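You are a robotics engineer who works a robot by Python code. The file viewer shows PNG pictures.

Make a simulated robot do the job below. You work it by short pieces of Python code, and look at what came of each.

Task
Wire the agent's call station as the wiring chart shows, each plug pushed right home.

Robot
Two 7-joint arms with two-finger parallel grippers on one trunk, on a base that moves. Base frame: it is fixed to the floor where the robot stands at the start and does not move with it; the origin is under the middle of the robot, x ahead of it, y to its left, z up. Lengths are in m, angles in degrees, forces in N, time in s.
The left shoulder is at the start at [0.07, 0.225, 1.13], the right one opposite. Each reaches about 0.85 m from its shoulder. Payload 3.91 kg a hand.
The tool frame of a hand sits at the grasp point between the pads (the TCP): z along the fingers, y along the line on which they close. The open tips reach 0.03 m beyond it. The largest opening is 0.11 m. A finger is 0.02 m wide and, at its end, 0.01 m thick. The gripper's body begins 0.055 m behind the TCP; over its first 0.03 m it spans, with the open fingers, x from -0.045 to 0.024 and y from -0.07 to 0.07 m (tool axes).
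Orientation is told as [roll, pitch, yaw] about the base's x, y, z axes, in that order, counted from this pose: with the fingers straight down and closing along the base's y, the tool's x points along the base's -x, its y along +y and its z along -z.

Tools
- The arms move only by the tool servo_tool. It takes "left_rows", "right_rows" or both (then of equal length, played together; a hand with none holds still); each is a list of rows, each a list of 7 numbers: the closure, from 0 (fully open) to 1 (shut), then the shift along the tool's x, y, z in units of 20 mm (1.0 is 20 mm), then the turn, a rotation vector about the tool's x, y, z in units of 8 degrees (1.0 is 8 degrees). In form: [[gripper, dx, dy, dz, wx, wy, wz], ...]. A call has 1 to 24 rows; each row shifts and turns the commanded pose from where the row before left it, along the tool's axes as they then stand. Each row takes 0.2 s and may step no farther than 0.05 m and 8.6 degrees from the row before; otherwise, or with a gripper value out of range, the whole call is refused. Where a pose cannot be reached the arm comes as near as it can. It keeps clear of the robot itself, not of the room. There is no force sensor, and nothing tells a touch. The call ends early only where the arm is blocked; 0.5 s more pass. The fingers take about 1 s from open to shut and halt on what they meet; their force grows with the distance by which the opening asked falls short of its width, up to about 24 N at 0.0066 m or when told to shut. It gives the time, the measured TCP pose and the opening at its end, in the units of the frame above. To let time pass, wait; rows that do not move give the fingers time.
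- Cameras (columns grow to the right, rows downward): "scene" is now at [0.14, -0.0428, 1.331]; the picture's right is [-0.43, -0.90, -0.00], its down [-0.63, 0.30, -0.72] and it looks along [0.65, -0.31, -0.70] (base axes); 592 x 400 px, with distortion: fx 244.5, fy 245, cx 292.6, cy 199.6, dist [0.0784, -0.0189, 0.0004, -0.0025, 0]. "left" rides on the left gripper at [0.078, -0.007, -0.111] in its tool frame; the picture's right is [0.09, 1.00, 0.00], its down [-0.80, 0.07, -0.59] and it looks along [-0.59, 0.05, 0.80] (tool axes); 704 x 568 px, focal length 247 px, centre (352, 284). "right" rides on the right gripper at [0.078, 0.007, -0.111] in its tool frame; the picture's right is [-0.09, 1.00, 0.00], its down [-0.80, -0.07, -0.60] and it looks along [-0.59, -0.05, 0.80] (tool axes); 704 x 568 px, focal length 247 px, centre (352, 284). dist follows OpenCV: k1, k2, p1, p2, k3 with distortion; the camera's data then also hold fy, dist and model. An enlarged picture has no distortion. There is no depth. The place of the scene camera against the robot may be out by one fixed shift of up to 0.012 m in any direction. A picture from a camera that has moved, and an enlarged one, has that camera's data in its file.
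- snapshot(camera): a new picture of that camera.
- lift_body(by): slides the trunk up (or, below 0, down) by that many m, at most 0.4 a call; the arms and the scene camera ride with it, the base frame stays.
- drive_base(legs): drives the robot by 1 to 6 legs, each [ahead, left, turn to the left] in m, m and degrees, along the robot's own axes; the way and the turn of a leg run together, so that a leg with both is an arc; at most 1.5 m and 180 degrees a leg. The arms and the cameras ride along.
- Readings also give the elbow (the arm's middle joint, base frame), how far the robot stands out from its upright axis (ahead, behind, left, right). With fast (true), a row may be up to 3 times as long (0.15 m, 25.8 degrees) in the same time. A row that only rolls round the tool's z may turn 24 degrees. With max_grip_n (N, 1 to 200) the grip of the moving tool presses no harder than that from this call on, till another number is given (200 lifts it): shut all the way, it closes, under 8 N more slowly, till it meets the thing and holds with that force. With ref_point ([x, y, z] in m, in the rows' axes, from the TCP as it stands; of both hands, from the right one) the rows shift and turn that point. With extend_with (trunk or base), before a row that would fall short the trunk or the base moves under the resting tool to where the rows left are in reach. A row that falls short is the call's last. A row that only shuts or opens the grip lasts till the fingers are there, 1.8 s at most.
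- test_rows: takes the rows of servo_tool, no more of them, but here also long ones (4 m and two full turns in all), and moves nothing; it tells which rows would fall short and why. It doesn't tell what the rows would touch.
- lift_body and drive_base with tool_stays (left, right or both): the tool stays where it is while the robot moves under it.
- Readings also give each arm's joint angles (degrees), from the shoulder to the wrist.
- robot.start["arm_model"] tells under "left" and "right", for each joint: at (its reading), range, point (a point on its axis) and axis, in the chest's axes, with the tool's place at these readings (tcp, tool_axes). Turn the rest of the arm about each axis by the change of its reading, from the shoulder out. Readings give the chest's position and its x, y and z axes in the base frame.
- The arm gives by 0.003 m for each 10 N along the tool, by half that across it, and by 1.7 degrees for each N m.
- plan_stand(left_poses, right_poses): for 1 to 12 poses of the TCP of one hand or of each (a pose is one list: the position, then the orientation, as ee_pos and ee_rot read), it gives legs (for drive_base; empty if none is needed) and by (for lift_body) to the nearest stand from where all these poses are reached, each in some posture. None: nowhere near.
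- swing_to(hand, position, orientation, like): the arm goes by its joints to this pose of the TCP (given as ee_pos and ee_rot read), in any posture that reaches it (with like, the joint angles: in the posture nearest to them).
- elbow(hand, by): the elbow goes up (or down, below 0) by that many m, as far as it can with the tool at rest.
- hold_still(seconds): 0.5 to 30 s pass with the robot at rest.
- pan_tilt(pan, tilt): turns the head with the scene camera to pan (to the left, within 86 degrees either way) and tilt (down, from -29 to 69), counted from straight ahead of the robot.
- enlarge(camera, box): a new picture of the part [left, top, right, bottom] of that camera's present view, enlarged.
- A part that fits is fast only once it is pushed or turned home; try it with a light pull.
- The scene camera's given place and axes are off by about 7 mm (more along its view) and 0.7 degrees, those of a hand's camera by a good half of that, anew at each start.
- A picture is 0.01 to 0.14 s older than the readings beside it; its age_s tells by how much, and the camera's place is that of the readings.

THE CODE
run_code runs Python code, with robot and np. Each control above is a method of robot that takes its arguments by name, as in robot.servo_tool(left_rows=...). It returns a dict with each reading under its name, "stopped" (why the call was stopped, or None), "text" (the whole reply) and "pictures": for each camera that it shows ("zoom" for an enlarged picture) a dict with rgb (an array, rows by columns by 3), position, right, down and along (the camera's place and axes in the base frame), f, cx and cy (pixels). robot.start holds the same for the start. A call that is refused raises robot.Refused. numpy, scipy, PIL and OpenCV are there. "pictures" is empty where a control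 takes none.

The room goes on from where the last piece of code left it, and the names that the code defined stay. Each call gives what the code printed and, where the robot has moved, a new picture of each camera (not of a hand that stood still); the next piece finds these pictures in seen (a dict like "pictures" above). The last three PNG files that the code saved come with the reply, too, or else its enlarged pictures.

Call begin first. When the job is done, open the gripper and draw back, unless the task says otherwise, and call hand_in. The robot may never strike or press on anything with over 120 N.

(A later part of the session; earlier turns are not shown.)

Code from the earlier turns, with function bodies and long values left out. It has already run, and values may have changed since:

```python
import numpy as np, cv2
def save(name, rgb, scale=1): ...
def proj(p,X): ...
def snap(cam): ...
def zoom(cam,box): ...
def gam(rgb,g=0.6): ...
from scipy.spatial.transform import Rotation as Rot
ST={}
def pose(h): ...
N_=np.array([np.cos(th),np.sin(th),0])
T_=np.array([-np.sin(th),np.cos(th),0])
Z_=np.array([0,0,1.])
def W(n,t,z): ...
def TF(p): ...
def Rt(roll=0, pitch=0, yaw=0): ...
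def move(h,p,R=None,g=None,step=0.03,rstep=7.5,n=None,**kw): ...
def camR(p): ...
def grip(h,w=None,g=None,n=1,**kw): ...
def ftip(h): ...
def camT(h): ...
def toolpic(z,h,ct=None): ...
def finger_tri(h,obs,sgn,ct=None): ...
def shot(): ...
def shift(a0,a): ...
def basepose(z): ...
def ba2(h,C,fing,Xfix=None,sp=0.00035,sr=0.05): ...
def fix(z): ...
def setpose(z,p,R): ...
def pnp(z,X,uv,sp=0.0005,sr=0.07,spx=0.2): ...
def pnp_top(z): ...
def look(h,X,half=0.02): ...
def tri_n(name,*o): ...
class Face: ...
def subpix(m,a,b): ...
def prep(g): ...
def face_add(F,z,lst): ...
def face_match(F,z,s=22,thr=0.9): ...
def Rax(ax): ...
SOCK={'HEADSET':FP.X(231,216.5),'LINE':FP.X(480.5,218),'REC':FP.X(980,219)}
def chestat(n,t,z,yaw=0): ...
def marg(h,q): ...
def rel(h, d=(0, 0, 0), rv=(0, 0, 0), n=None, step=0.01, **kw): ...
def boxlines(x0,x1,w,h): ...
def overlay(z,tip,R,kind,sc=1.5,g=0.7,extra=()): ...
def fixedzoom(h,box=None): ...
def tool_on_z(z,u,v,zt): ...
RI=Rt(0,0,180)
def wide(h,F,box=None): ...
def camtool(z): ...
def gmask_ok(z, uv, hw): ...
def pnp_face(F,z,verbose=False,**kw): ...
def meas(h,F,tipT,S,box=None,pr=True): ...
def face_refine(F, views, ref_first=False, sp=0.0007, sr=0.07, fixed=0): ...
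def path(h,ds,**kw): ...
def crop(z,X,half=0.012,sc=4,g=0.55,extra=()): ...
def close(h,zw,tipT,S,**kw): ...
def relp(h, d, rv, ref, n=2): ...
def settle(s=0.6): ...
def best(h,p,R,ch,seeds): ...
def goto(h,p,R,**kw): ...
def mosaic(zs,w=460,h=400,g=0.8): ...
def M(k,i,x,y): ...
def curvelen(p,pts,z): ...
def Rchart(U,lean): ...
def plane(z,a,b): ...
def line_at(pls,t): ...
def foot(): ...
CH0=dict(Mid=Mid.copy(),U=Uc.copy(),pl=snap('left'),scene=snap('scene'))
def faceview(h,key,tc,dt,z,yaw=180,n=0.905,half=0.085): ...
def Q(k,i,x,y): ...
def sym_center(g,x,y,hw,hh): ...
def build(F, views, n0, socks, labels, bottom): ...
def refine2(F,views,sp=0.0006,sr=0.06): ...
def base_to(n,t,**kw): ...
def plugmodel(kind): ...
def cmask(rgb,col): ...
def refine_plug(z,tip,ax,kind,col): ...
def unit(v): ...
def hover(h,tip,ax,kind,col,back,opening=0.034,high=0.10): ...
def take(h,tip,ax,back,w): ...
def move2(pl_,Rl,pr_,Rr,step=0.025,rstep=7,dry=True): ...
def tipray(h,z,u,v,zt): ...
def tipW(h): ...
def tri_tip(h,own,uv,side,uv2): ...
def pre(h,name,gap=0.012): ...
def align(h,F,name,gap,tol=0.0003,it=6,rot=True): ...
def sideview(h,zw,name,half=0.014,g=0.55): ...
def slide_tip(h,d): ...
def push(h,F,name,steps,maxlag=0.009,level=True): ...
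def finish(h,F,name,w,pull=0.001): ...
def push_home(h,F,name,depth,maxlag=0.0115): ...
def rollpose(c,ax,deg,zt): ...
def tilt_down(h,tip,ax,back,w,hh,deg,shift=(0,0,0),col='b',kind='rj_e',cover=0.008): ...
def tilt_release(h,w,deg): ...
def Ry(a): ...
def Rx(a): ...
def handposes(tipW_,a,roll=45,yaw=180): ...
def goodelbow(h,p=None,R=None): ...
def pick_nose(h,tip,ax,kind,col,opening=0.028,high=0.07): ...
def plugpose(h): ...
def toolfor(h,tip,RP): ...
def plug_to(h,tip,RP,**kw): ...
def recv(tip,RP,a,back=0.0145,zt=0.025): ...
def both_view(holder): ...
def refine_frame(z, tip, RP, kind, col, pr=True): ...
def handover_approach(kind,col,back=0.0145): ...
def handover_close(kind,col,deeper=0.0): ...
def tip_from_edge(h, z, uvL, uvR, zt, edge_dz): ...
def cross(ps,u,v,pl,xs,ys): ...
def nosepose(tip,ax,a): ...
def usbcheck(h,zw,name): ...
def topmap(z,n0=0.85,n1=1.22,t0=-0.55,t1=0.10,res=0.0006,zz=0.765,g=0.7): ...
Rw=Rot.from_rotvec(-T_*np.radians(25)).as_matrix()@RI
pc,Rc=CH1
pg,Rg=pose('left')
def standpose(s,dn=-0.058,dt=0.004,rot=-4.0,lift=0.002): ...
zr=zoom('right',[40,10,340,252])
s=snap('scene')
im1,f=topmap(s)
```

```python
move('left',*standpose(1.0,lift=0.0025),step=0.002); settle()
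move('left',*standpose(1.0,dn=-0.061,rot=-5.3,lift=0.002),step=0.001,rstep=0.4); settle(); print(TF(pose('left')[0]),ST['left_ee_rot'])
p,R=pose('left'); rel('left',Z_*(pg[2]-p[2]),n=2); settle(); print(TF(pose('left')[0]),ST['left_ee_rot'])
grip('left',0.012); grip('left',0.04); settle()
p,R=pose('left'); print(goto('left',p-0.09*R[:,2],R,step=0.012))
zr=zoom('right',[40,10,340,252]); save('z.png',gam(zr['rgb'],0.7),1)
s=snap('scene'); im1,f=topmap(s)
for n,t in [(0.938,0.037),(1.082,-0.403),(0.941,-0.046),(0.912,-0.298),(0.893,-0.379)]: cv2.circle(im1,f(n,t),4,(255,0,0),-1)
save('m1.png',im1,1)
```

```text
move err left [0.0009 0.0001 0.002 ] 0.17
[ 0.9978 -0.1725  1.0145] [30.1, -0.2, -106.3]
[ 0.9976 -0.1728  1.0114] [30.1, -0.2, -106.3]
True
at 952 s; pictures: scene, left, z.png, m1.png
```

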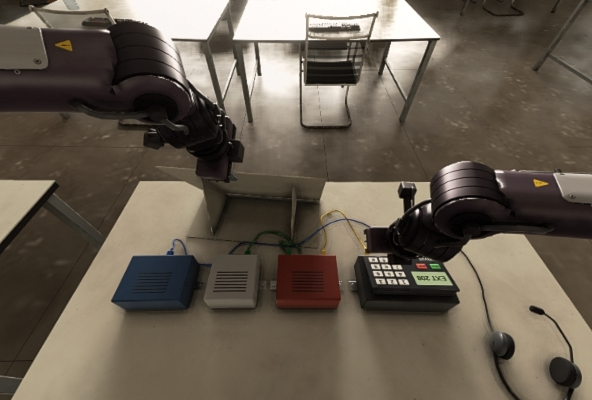

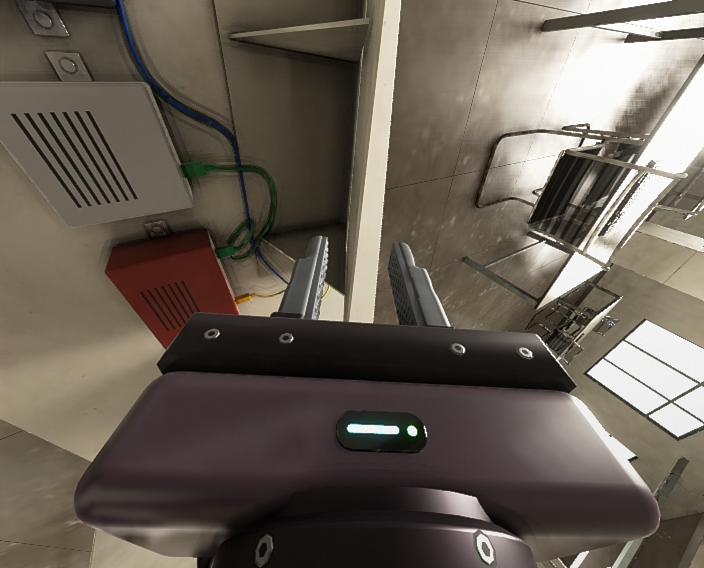

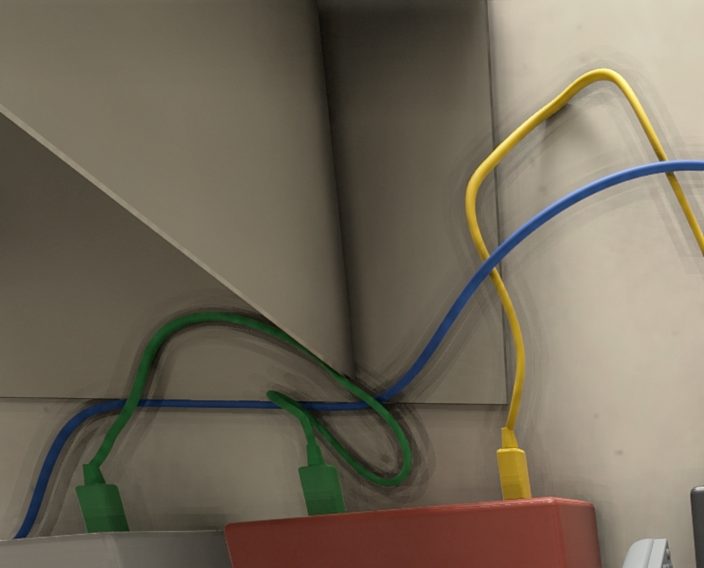

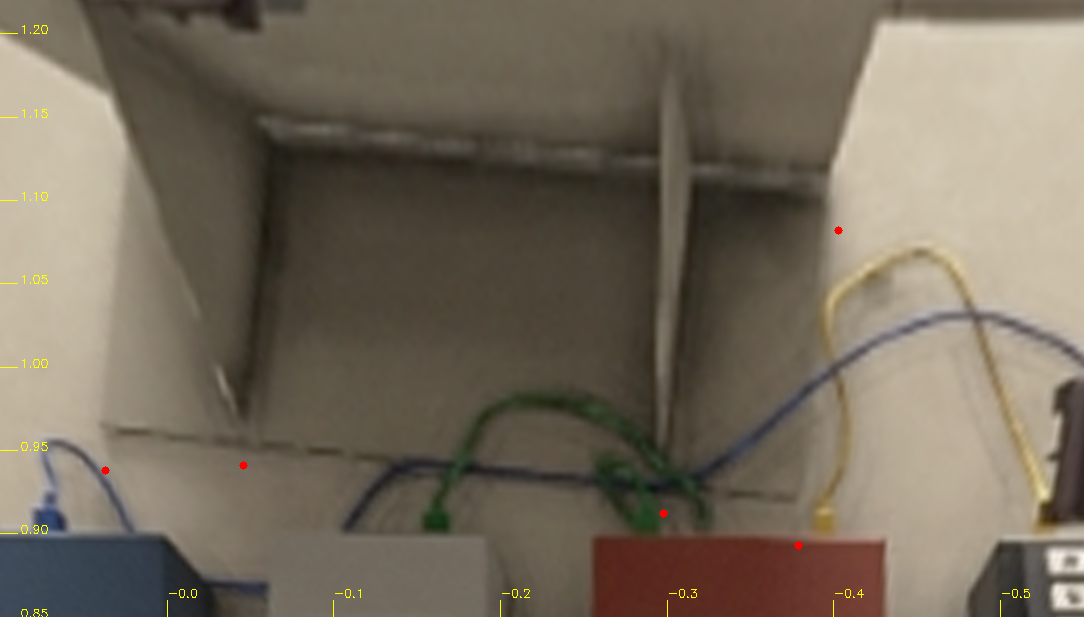

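```python
print(goto('left',W(0.84,-0.17,1.12),Rt(0,0,230),step=0.03))
print(goto('left',W(0.80,-0.10,1.02),RI,step=0.03))
print({k:TF(v) for k,v in SOCK.items()})
tiles=[]
def tile(h,name):
    z=zoomat(h,SOCK[name]+N_*0.005)
    im=cv2.resize(gam(z['rgb'],0.6),(440,355),interpolation=cv2.INTER_AREA); cv2.putText(im,name,(5,20),0,0.7,(255,255,0),2); return im
def zoomat(h,X,hw=58):
    s=snap(h); u=proj(s,X)[0]; hh=hw*568/704
    x0=float(np.clip(u[0]-hw,0,704-2*hw)); y0=float(np.clip(u[1]-hh,0,568-2*hh))
    return zoom(h,[int(x0),int(y0),int(x0+2*hw),int(y0+2*hh)])
print(goto('left',W(0.868,TF(SOCK['SALES'])[1],0.90),Rw,step=0.025)); tiles.append(tile('left','SALES'))
print(goto('left',W(0.868,TF(SOCK['CUSB'])[1],0.90),Rw,step=0.025)); tiles.append(tile('left','CUSB'))
print(goto('left',W(0.868,-0.24,0.90),Rw,step=0.025)); tiles.append(tile('left','RUSB'))
zl=zoomat('left',W(0.935,-0.24,0.77),hw=130); save('b.png',gam(zl['rgb'],0.6),1)
save('t.png',np.hstack(tiles),1)
```

```text
True
True
{'HEADSET': array([ 0.8717, -0.6638,  0.7968]), 'LINE': array([ 0.8718, -0.6139,  0.7967]), 'REC': array([ 0.872 , -0.5141,  0.7969]), 'ADMIN': array([0.8747, 0.0012, 0.7958]), 'SALES': array([0.8751, 0.0512, 0.7958]), 'STORE': array([0.8754, 0.1011, 0.7958]), 'CUSB': array([ 0.8739, -0.1686,  0.7954]), 'NET': array([ 0.8742, -0.1187,  0.7954]), 'IN': array([ 0.8731, -0.3897,  0.797 ]), 'OUT': array([ 0.8732, -0.3398,  0.797 ]), 'RUSB': array([ 0.8733, -0.2899,  0.797 ])}
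move err left [-0.0016 -0.0018  0.0001] 0.26
True
move err left [ 0.002   0.0008 -0.001 ] 0.41
True
True
at 965 s; pictures: scene, left, b.png, t.png
```

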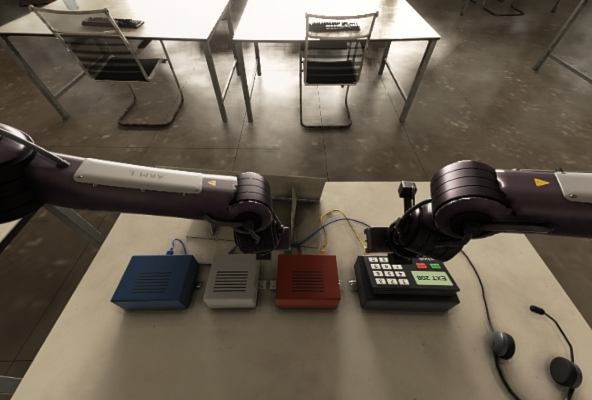

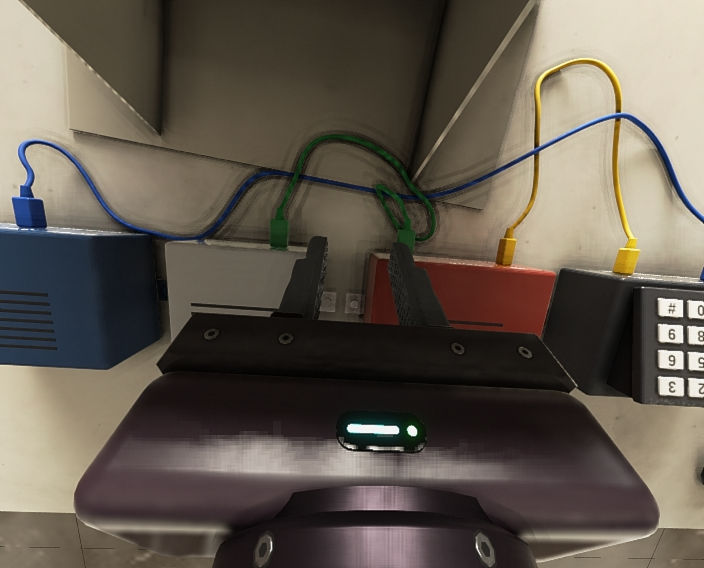

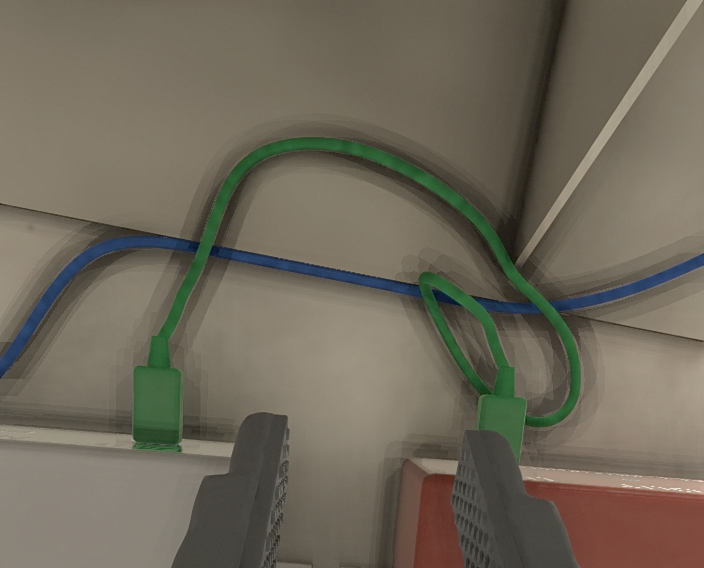

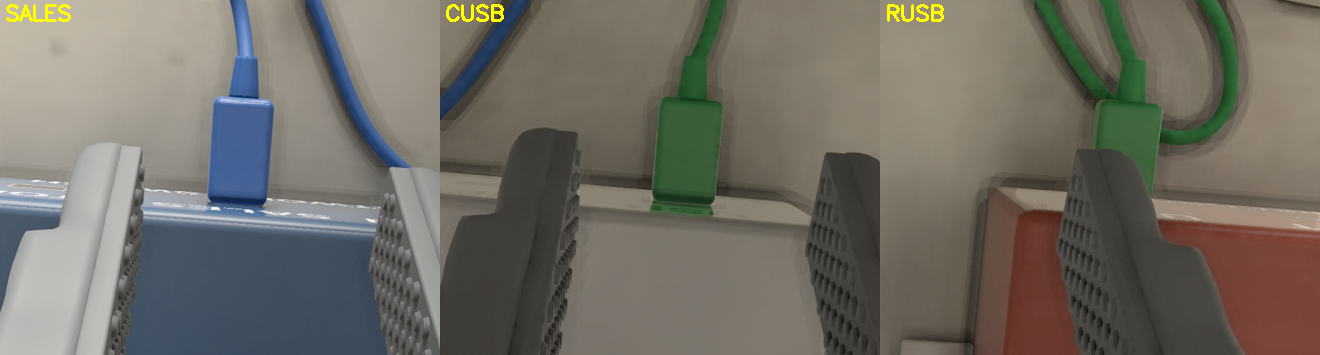

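```python
tiles=[]
print(goto('left',W(0.868,-0.288,0.905),Rw,step=0.025)); tiles.append(tile('left','RUSB')); tiles.append(tile('left','IN'))
print(goto('left',W(0.76,-0.08,1.0),RI,step=0.03))
print(goto('right',W(0.866,-0.515,0.935),Rw,step=0.025)); tiles.append(tile('right','REC'))
print(goto('right',W(0.866,-0.614,0.935),Rw,step=0.025)); tiles.append(tile('right','LINE'))
print(goto('right',W(0.866,-0.664,0.935),Rw,step=0.025)); tiles.append(tile('right','HEADSET'))
tiles.append(np.zeros_like(tiles[0]))
save('t.png',np.vstack([np.hstack(tiles[:3]),np.hstack(tiles[3:])]),1)
```

```text
True
move err left [-0.0032  0.0025 -0.0007] 0.46
True
True
move err right [ 0.0002 -0.0022 -0.0022] 0.15
True
move err right [0.0011 0.0014 0.0013] 0.15
True
at 976 s; pictures: scene, right, left, t.png
```

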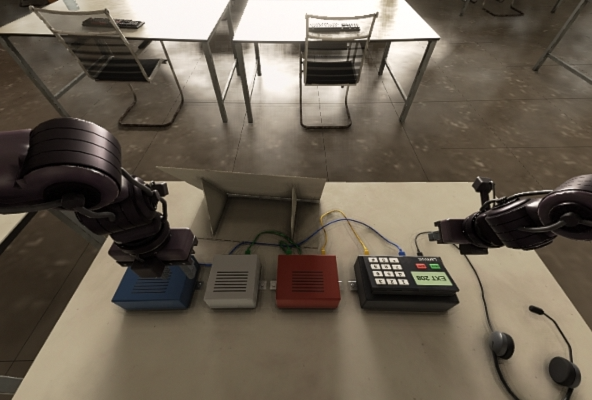

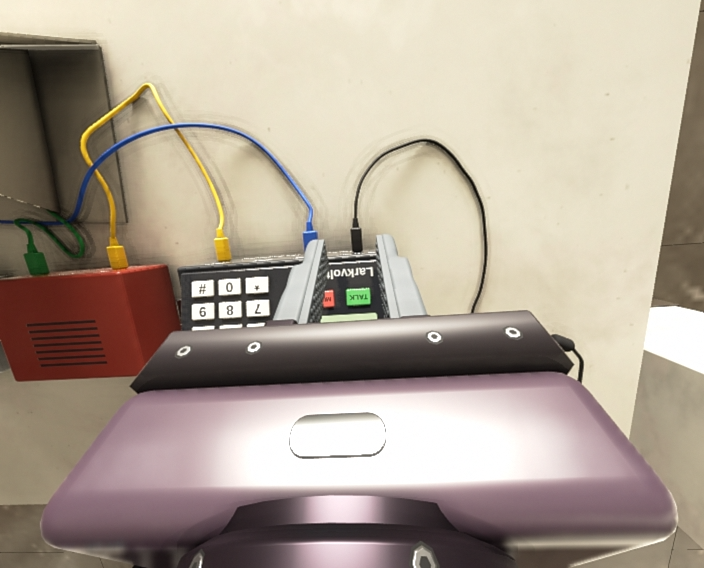

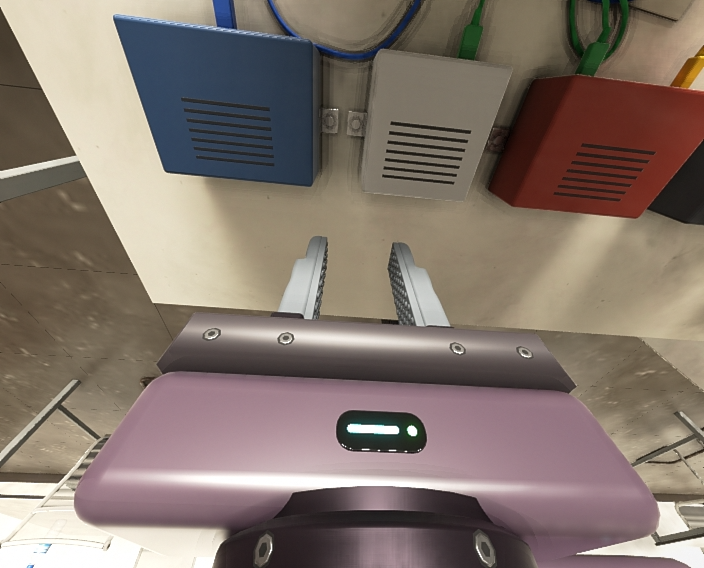

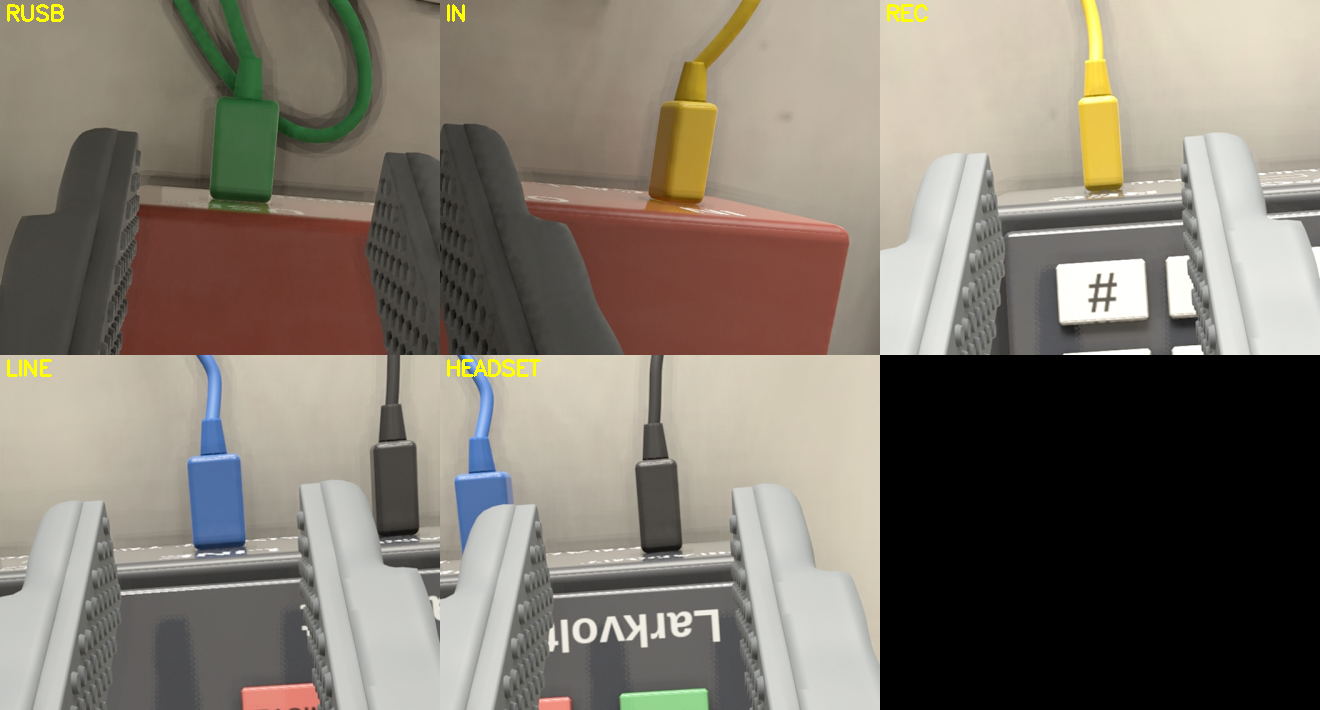

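```python
print(goto('right',W(0.78,-0.56,1.03),RI,step=0.03))
print(goto('left',W(0.76,-0.04,1.03),RI,step=0.03))
grip('left',g=0.0); grip('right',g=0.0)
base_to(0.15,-0.30); settle()
robot.hold_still(seconds=3)
s=snap('scene'); s0=robot.start['pictures']['scene']
kw=dict(n0=0.45,n1=1.25,t0=-1.05,t1=0.3,res=0.0012,zz=0.775)
a,f=topmap(s0,**kw); save('a.png',a,1)
b,f=topmap(CH0['scene'],**kw); save('b.png',b,1)
c,f=topmap(s,**kw); save('c.png',c,1)
```

```text
True
True
base [ 0.1471 -0.2999] -10.5
at 989 s; pictures: scene, right, left, a.png, b.png, c.png
```

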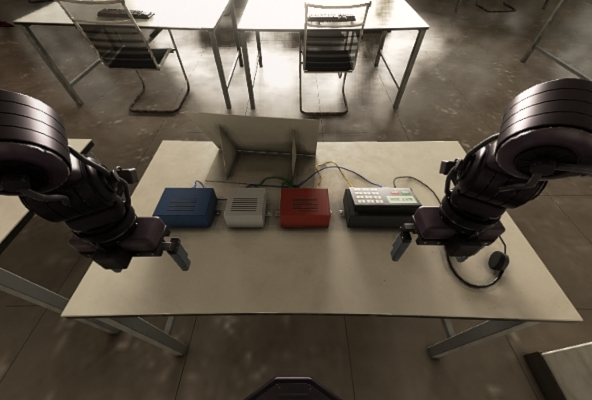

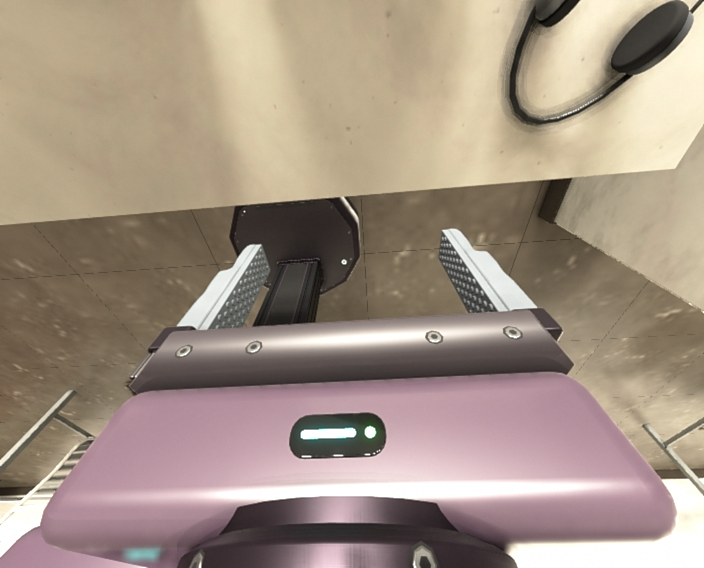

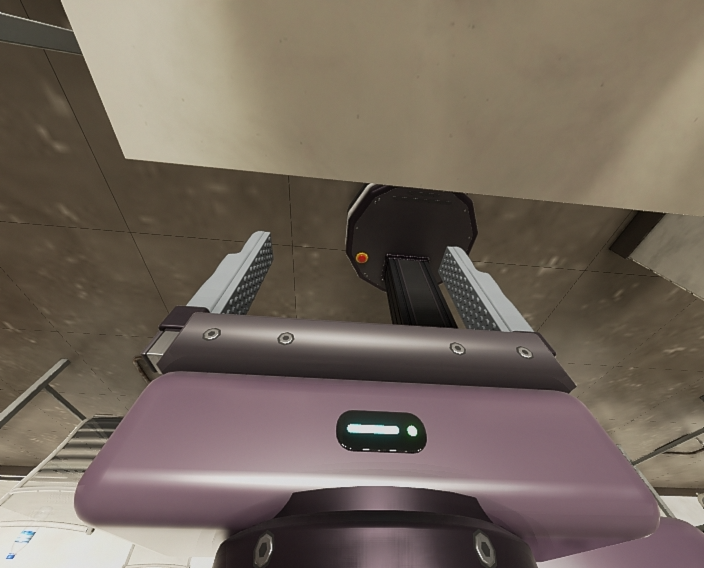

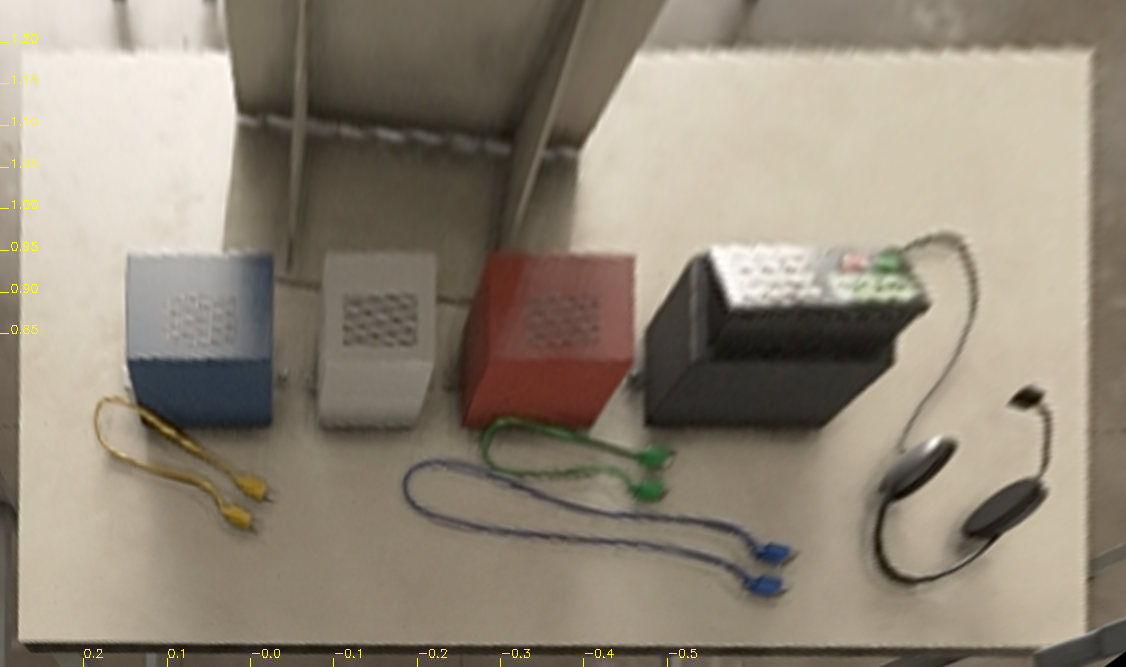

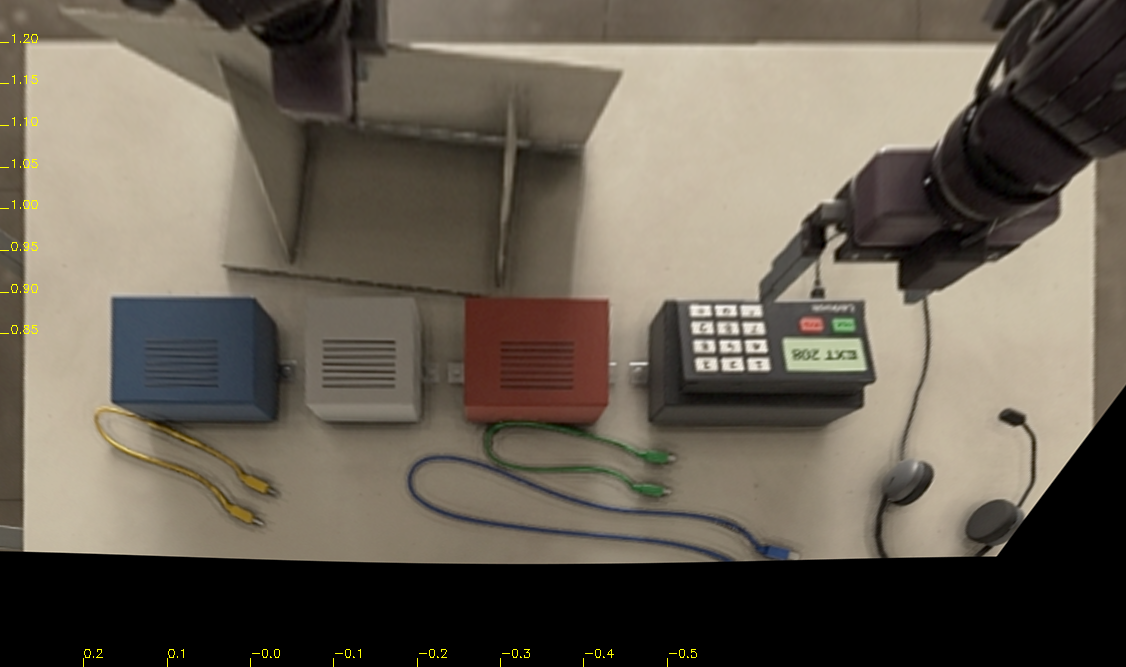

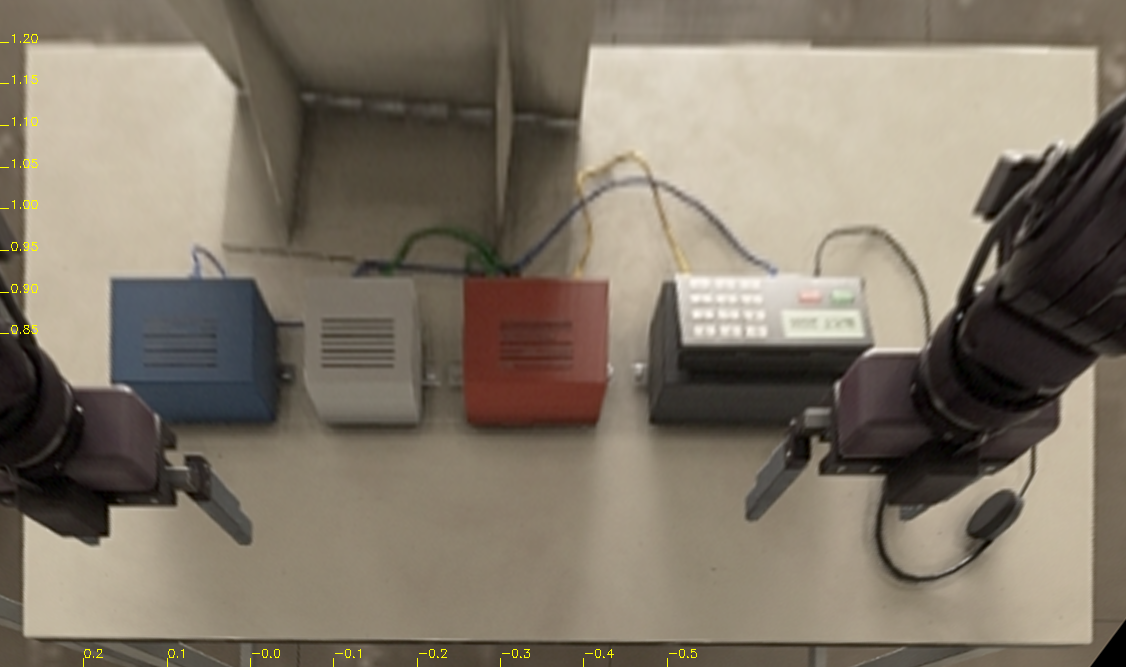

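Request:
hand_in()

```text
Handed in.
```

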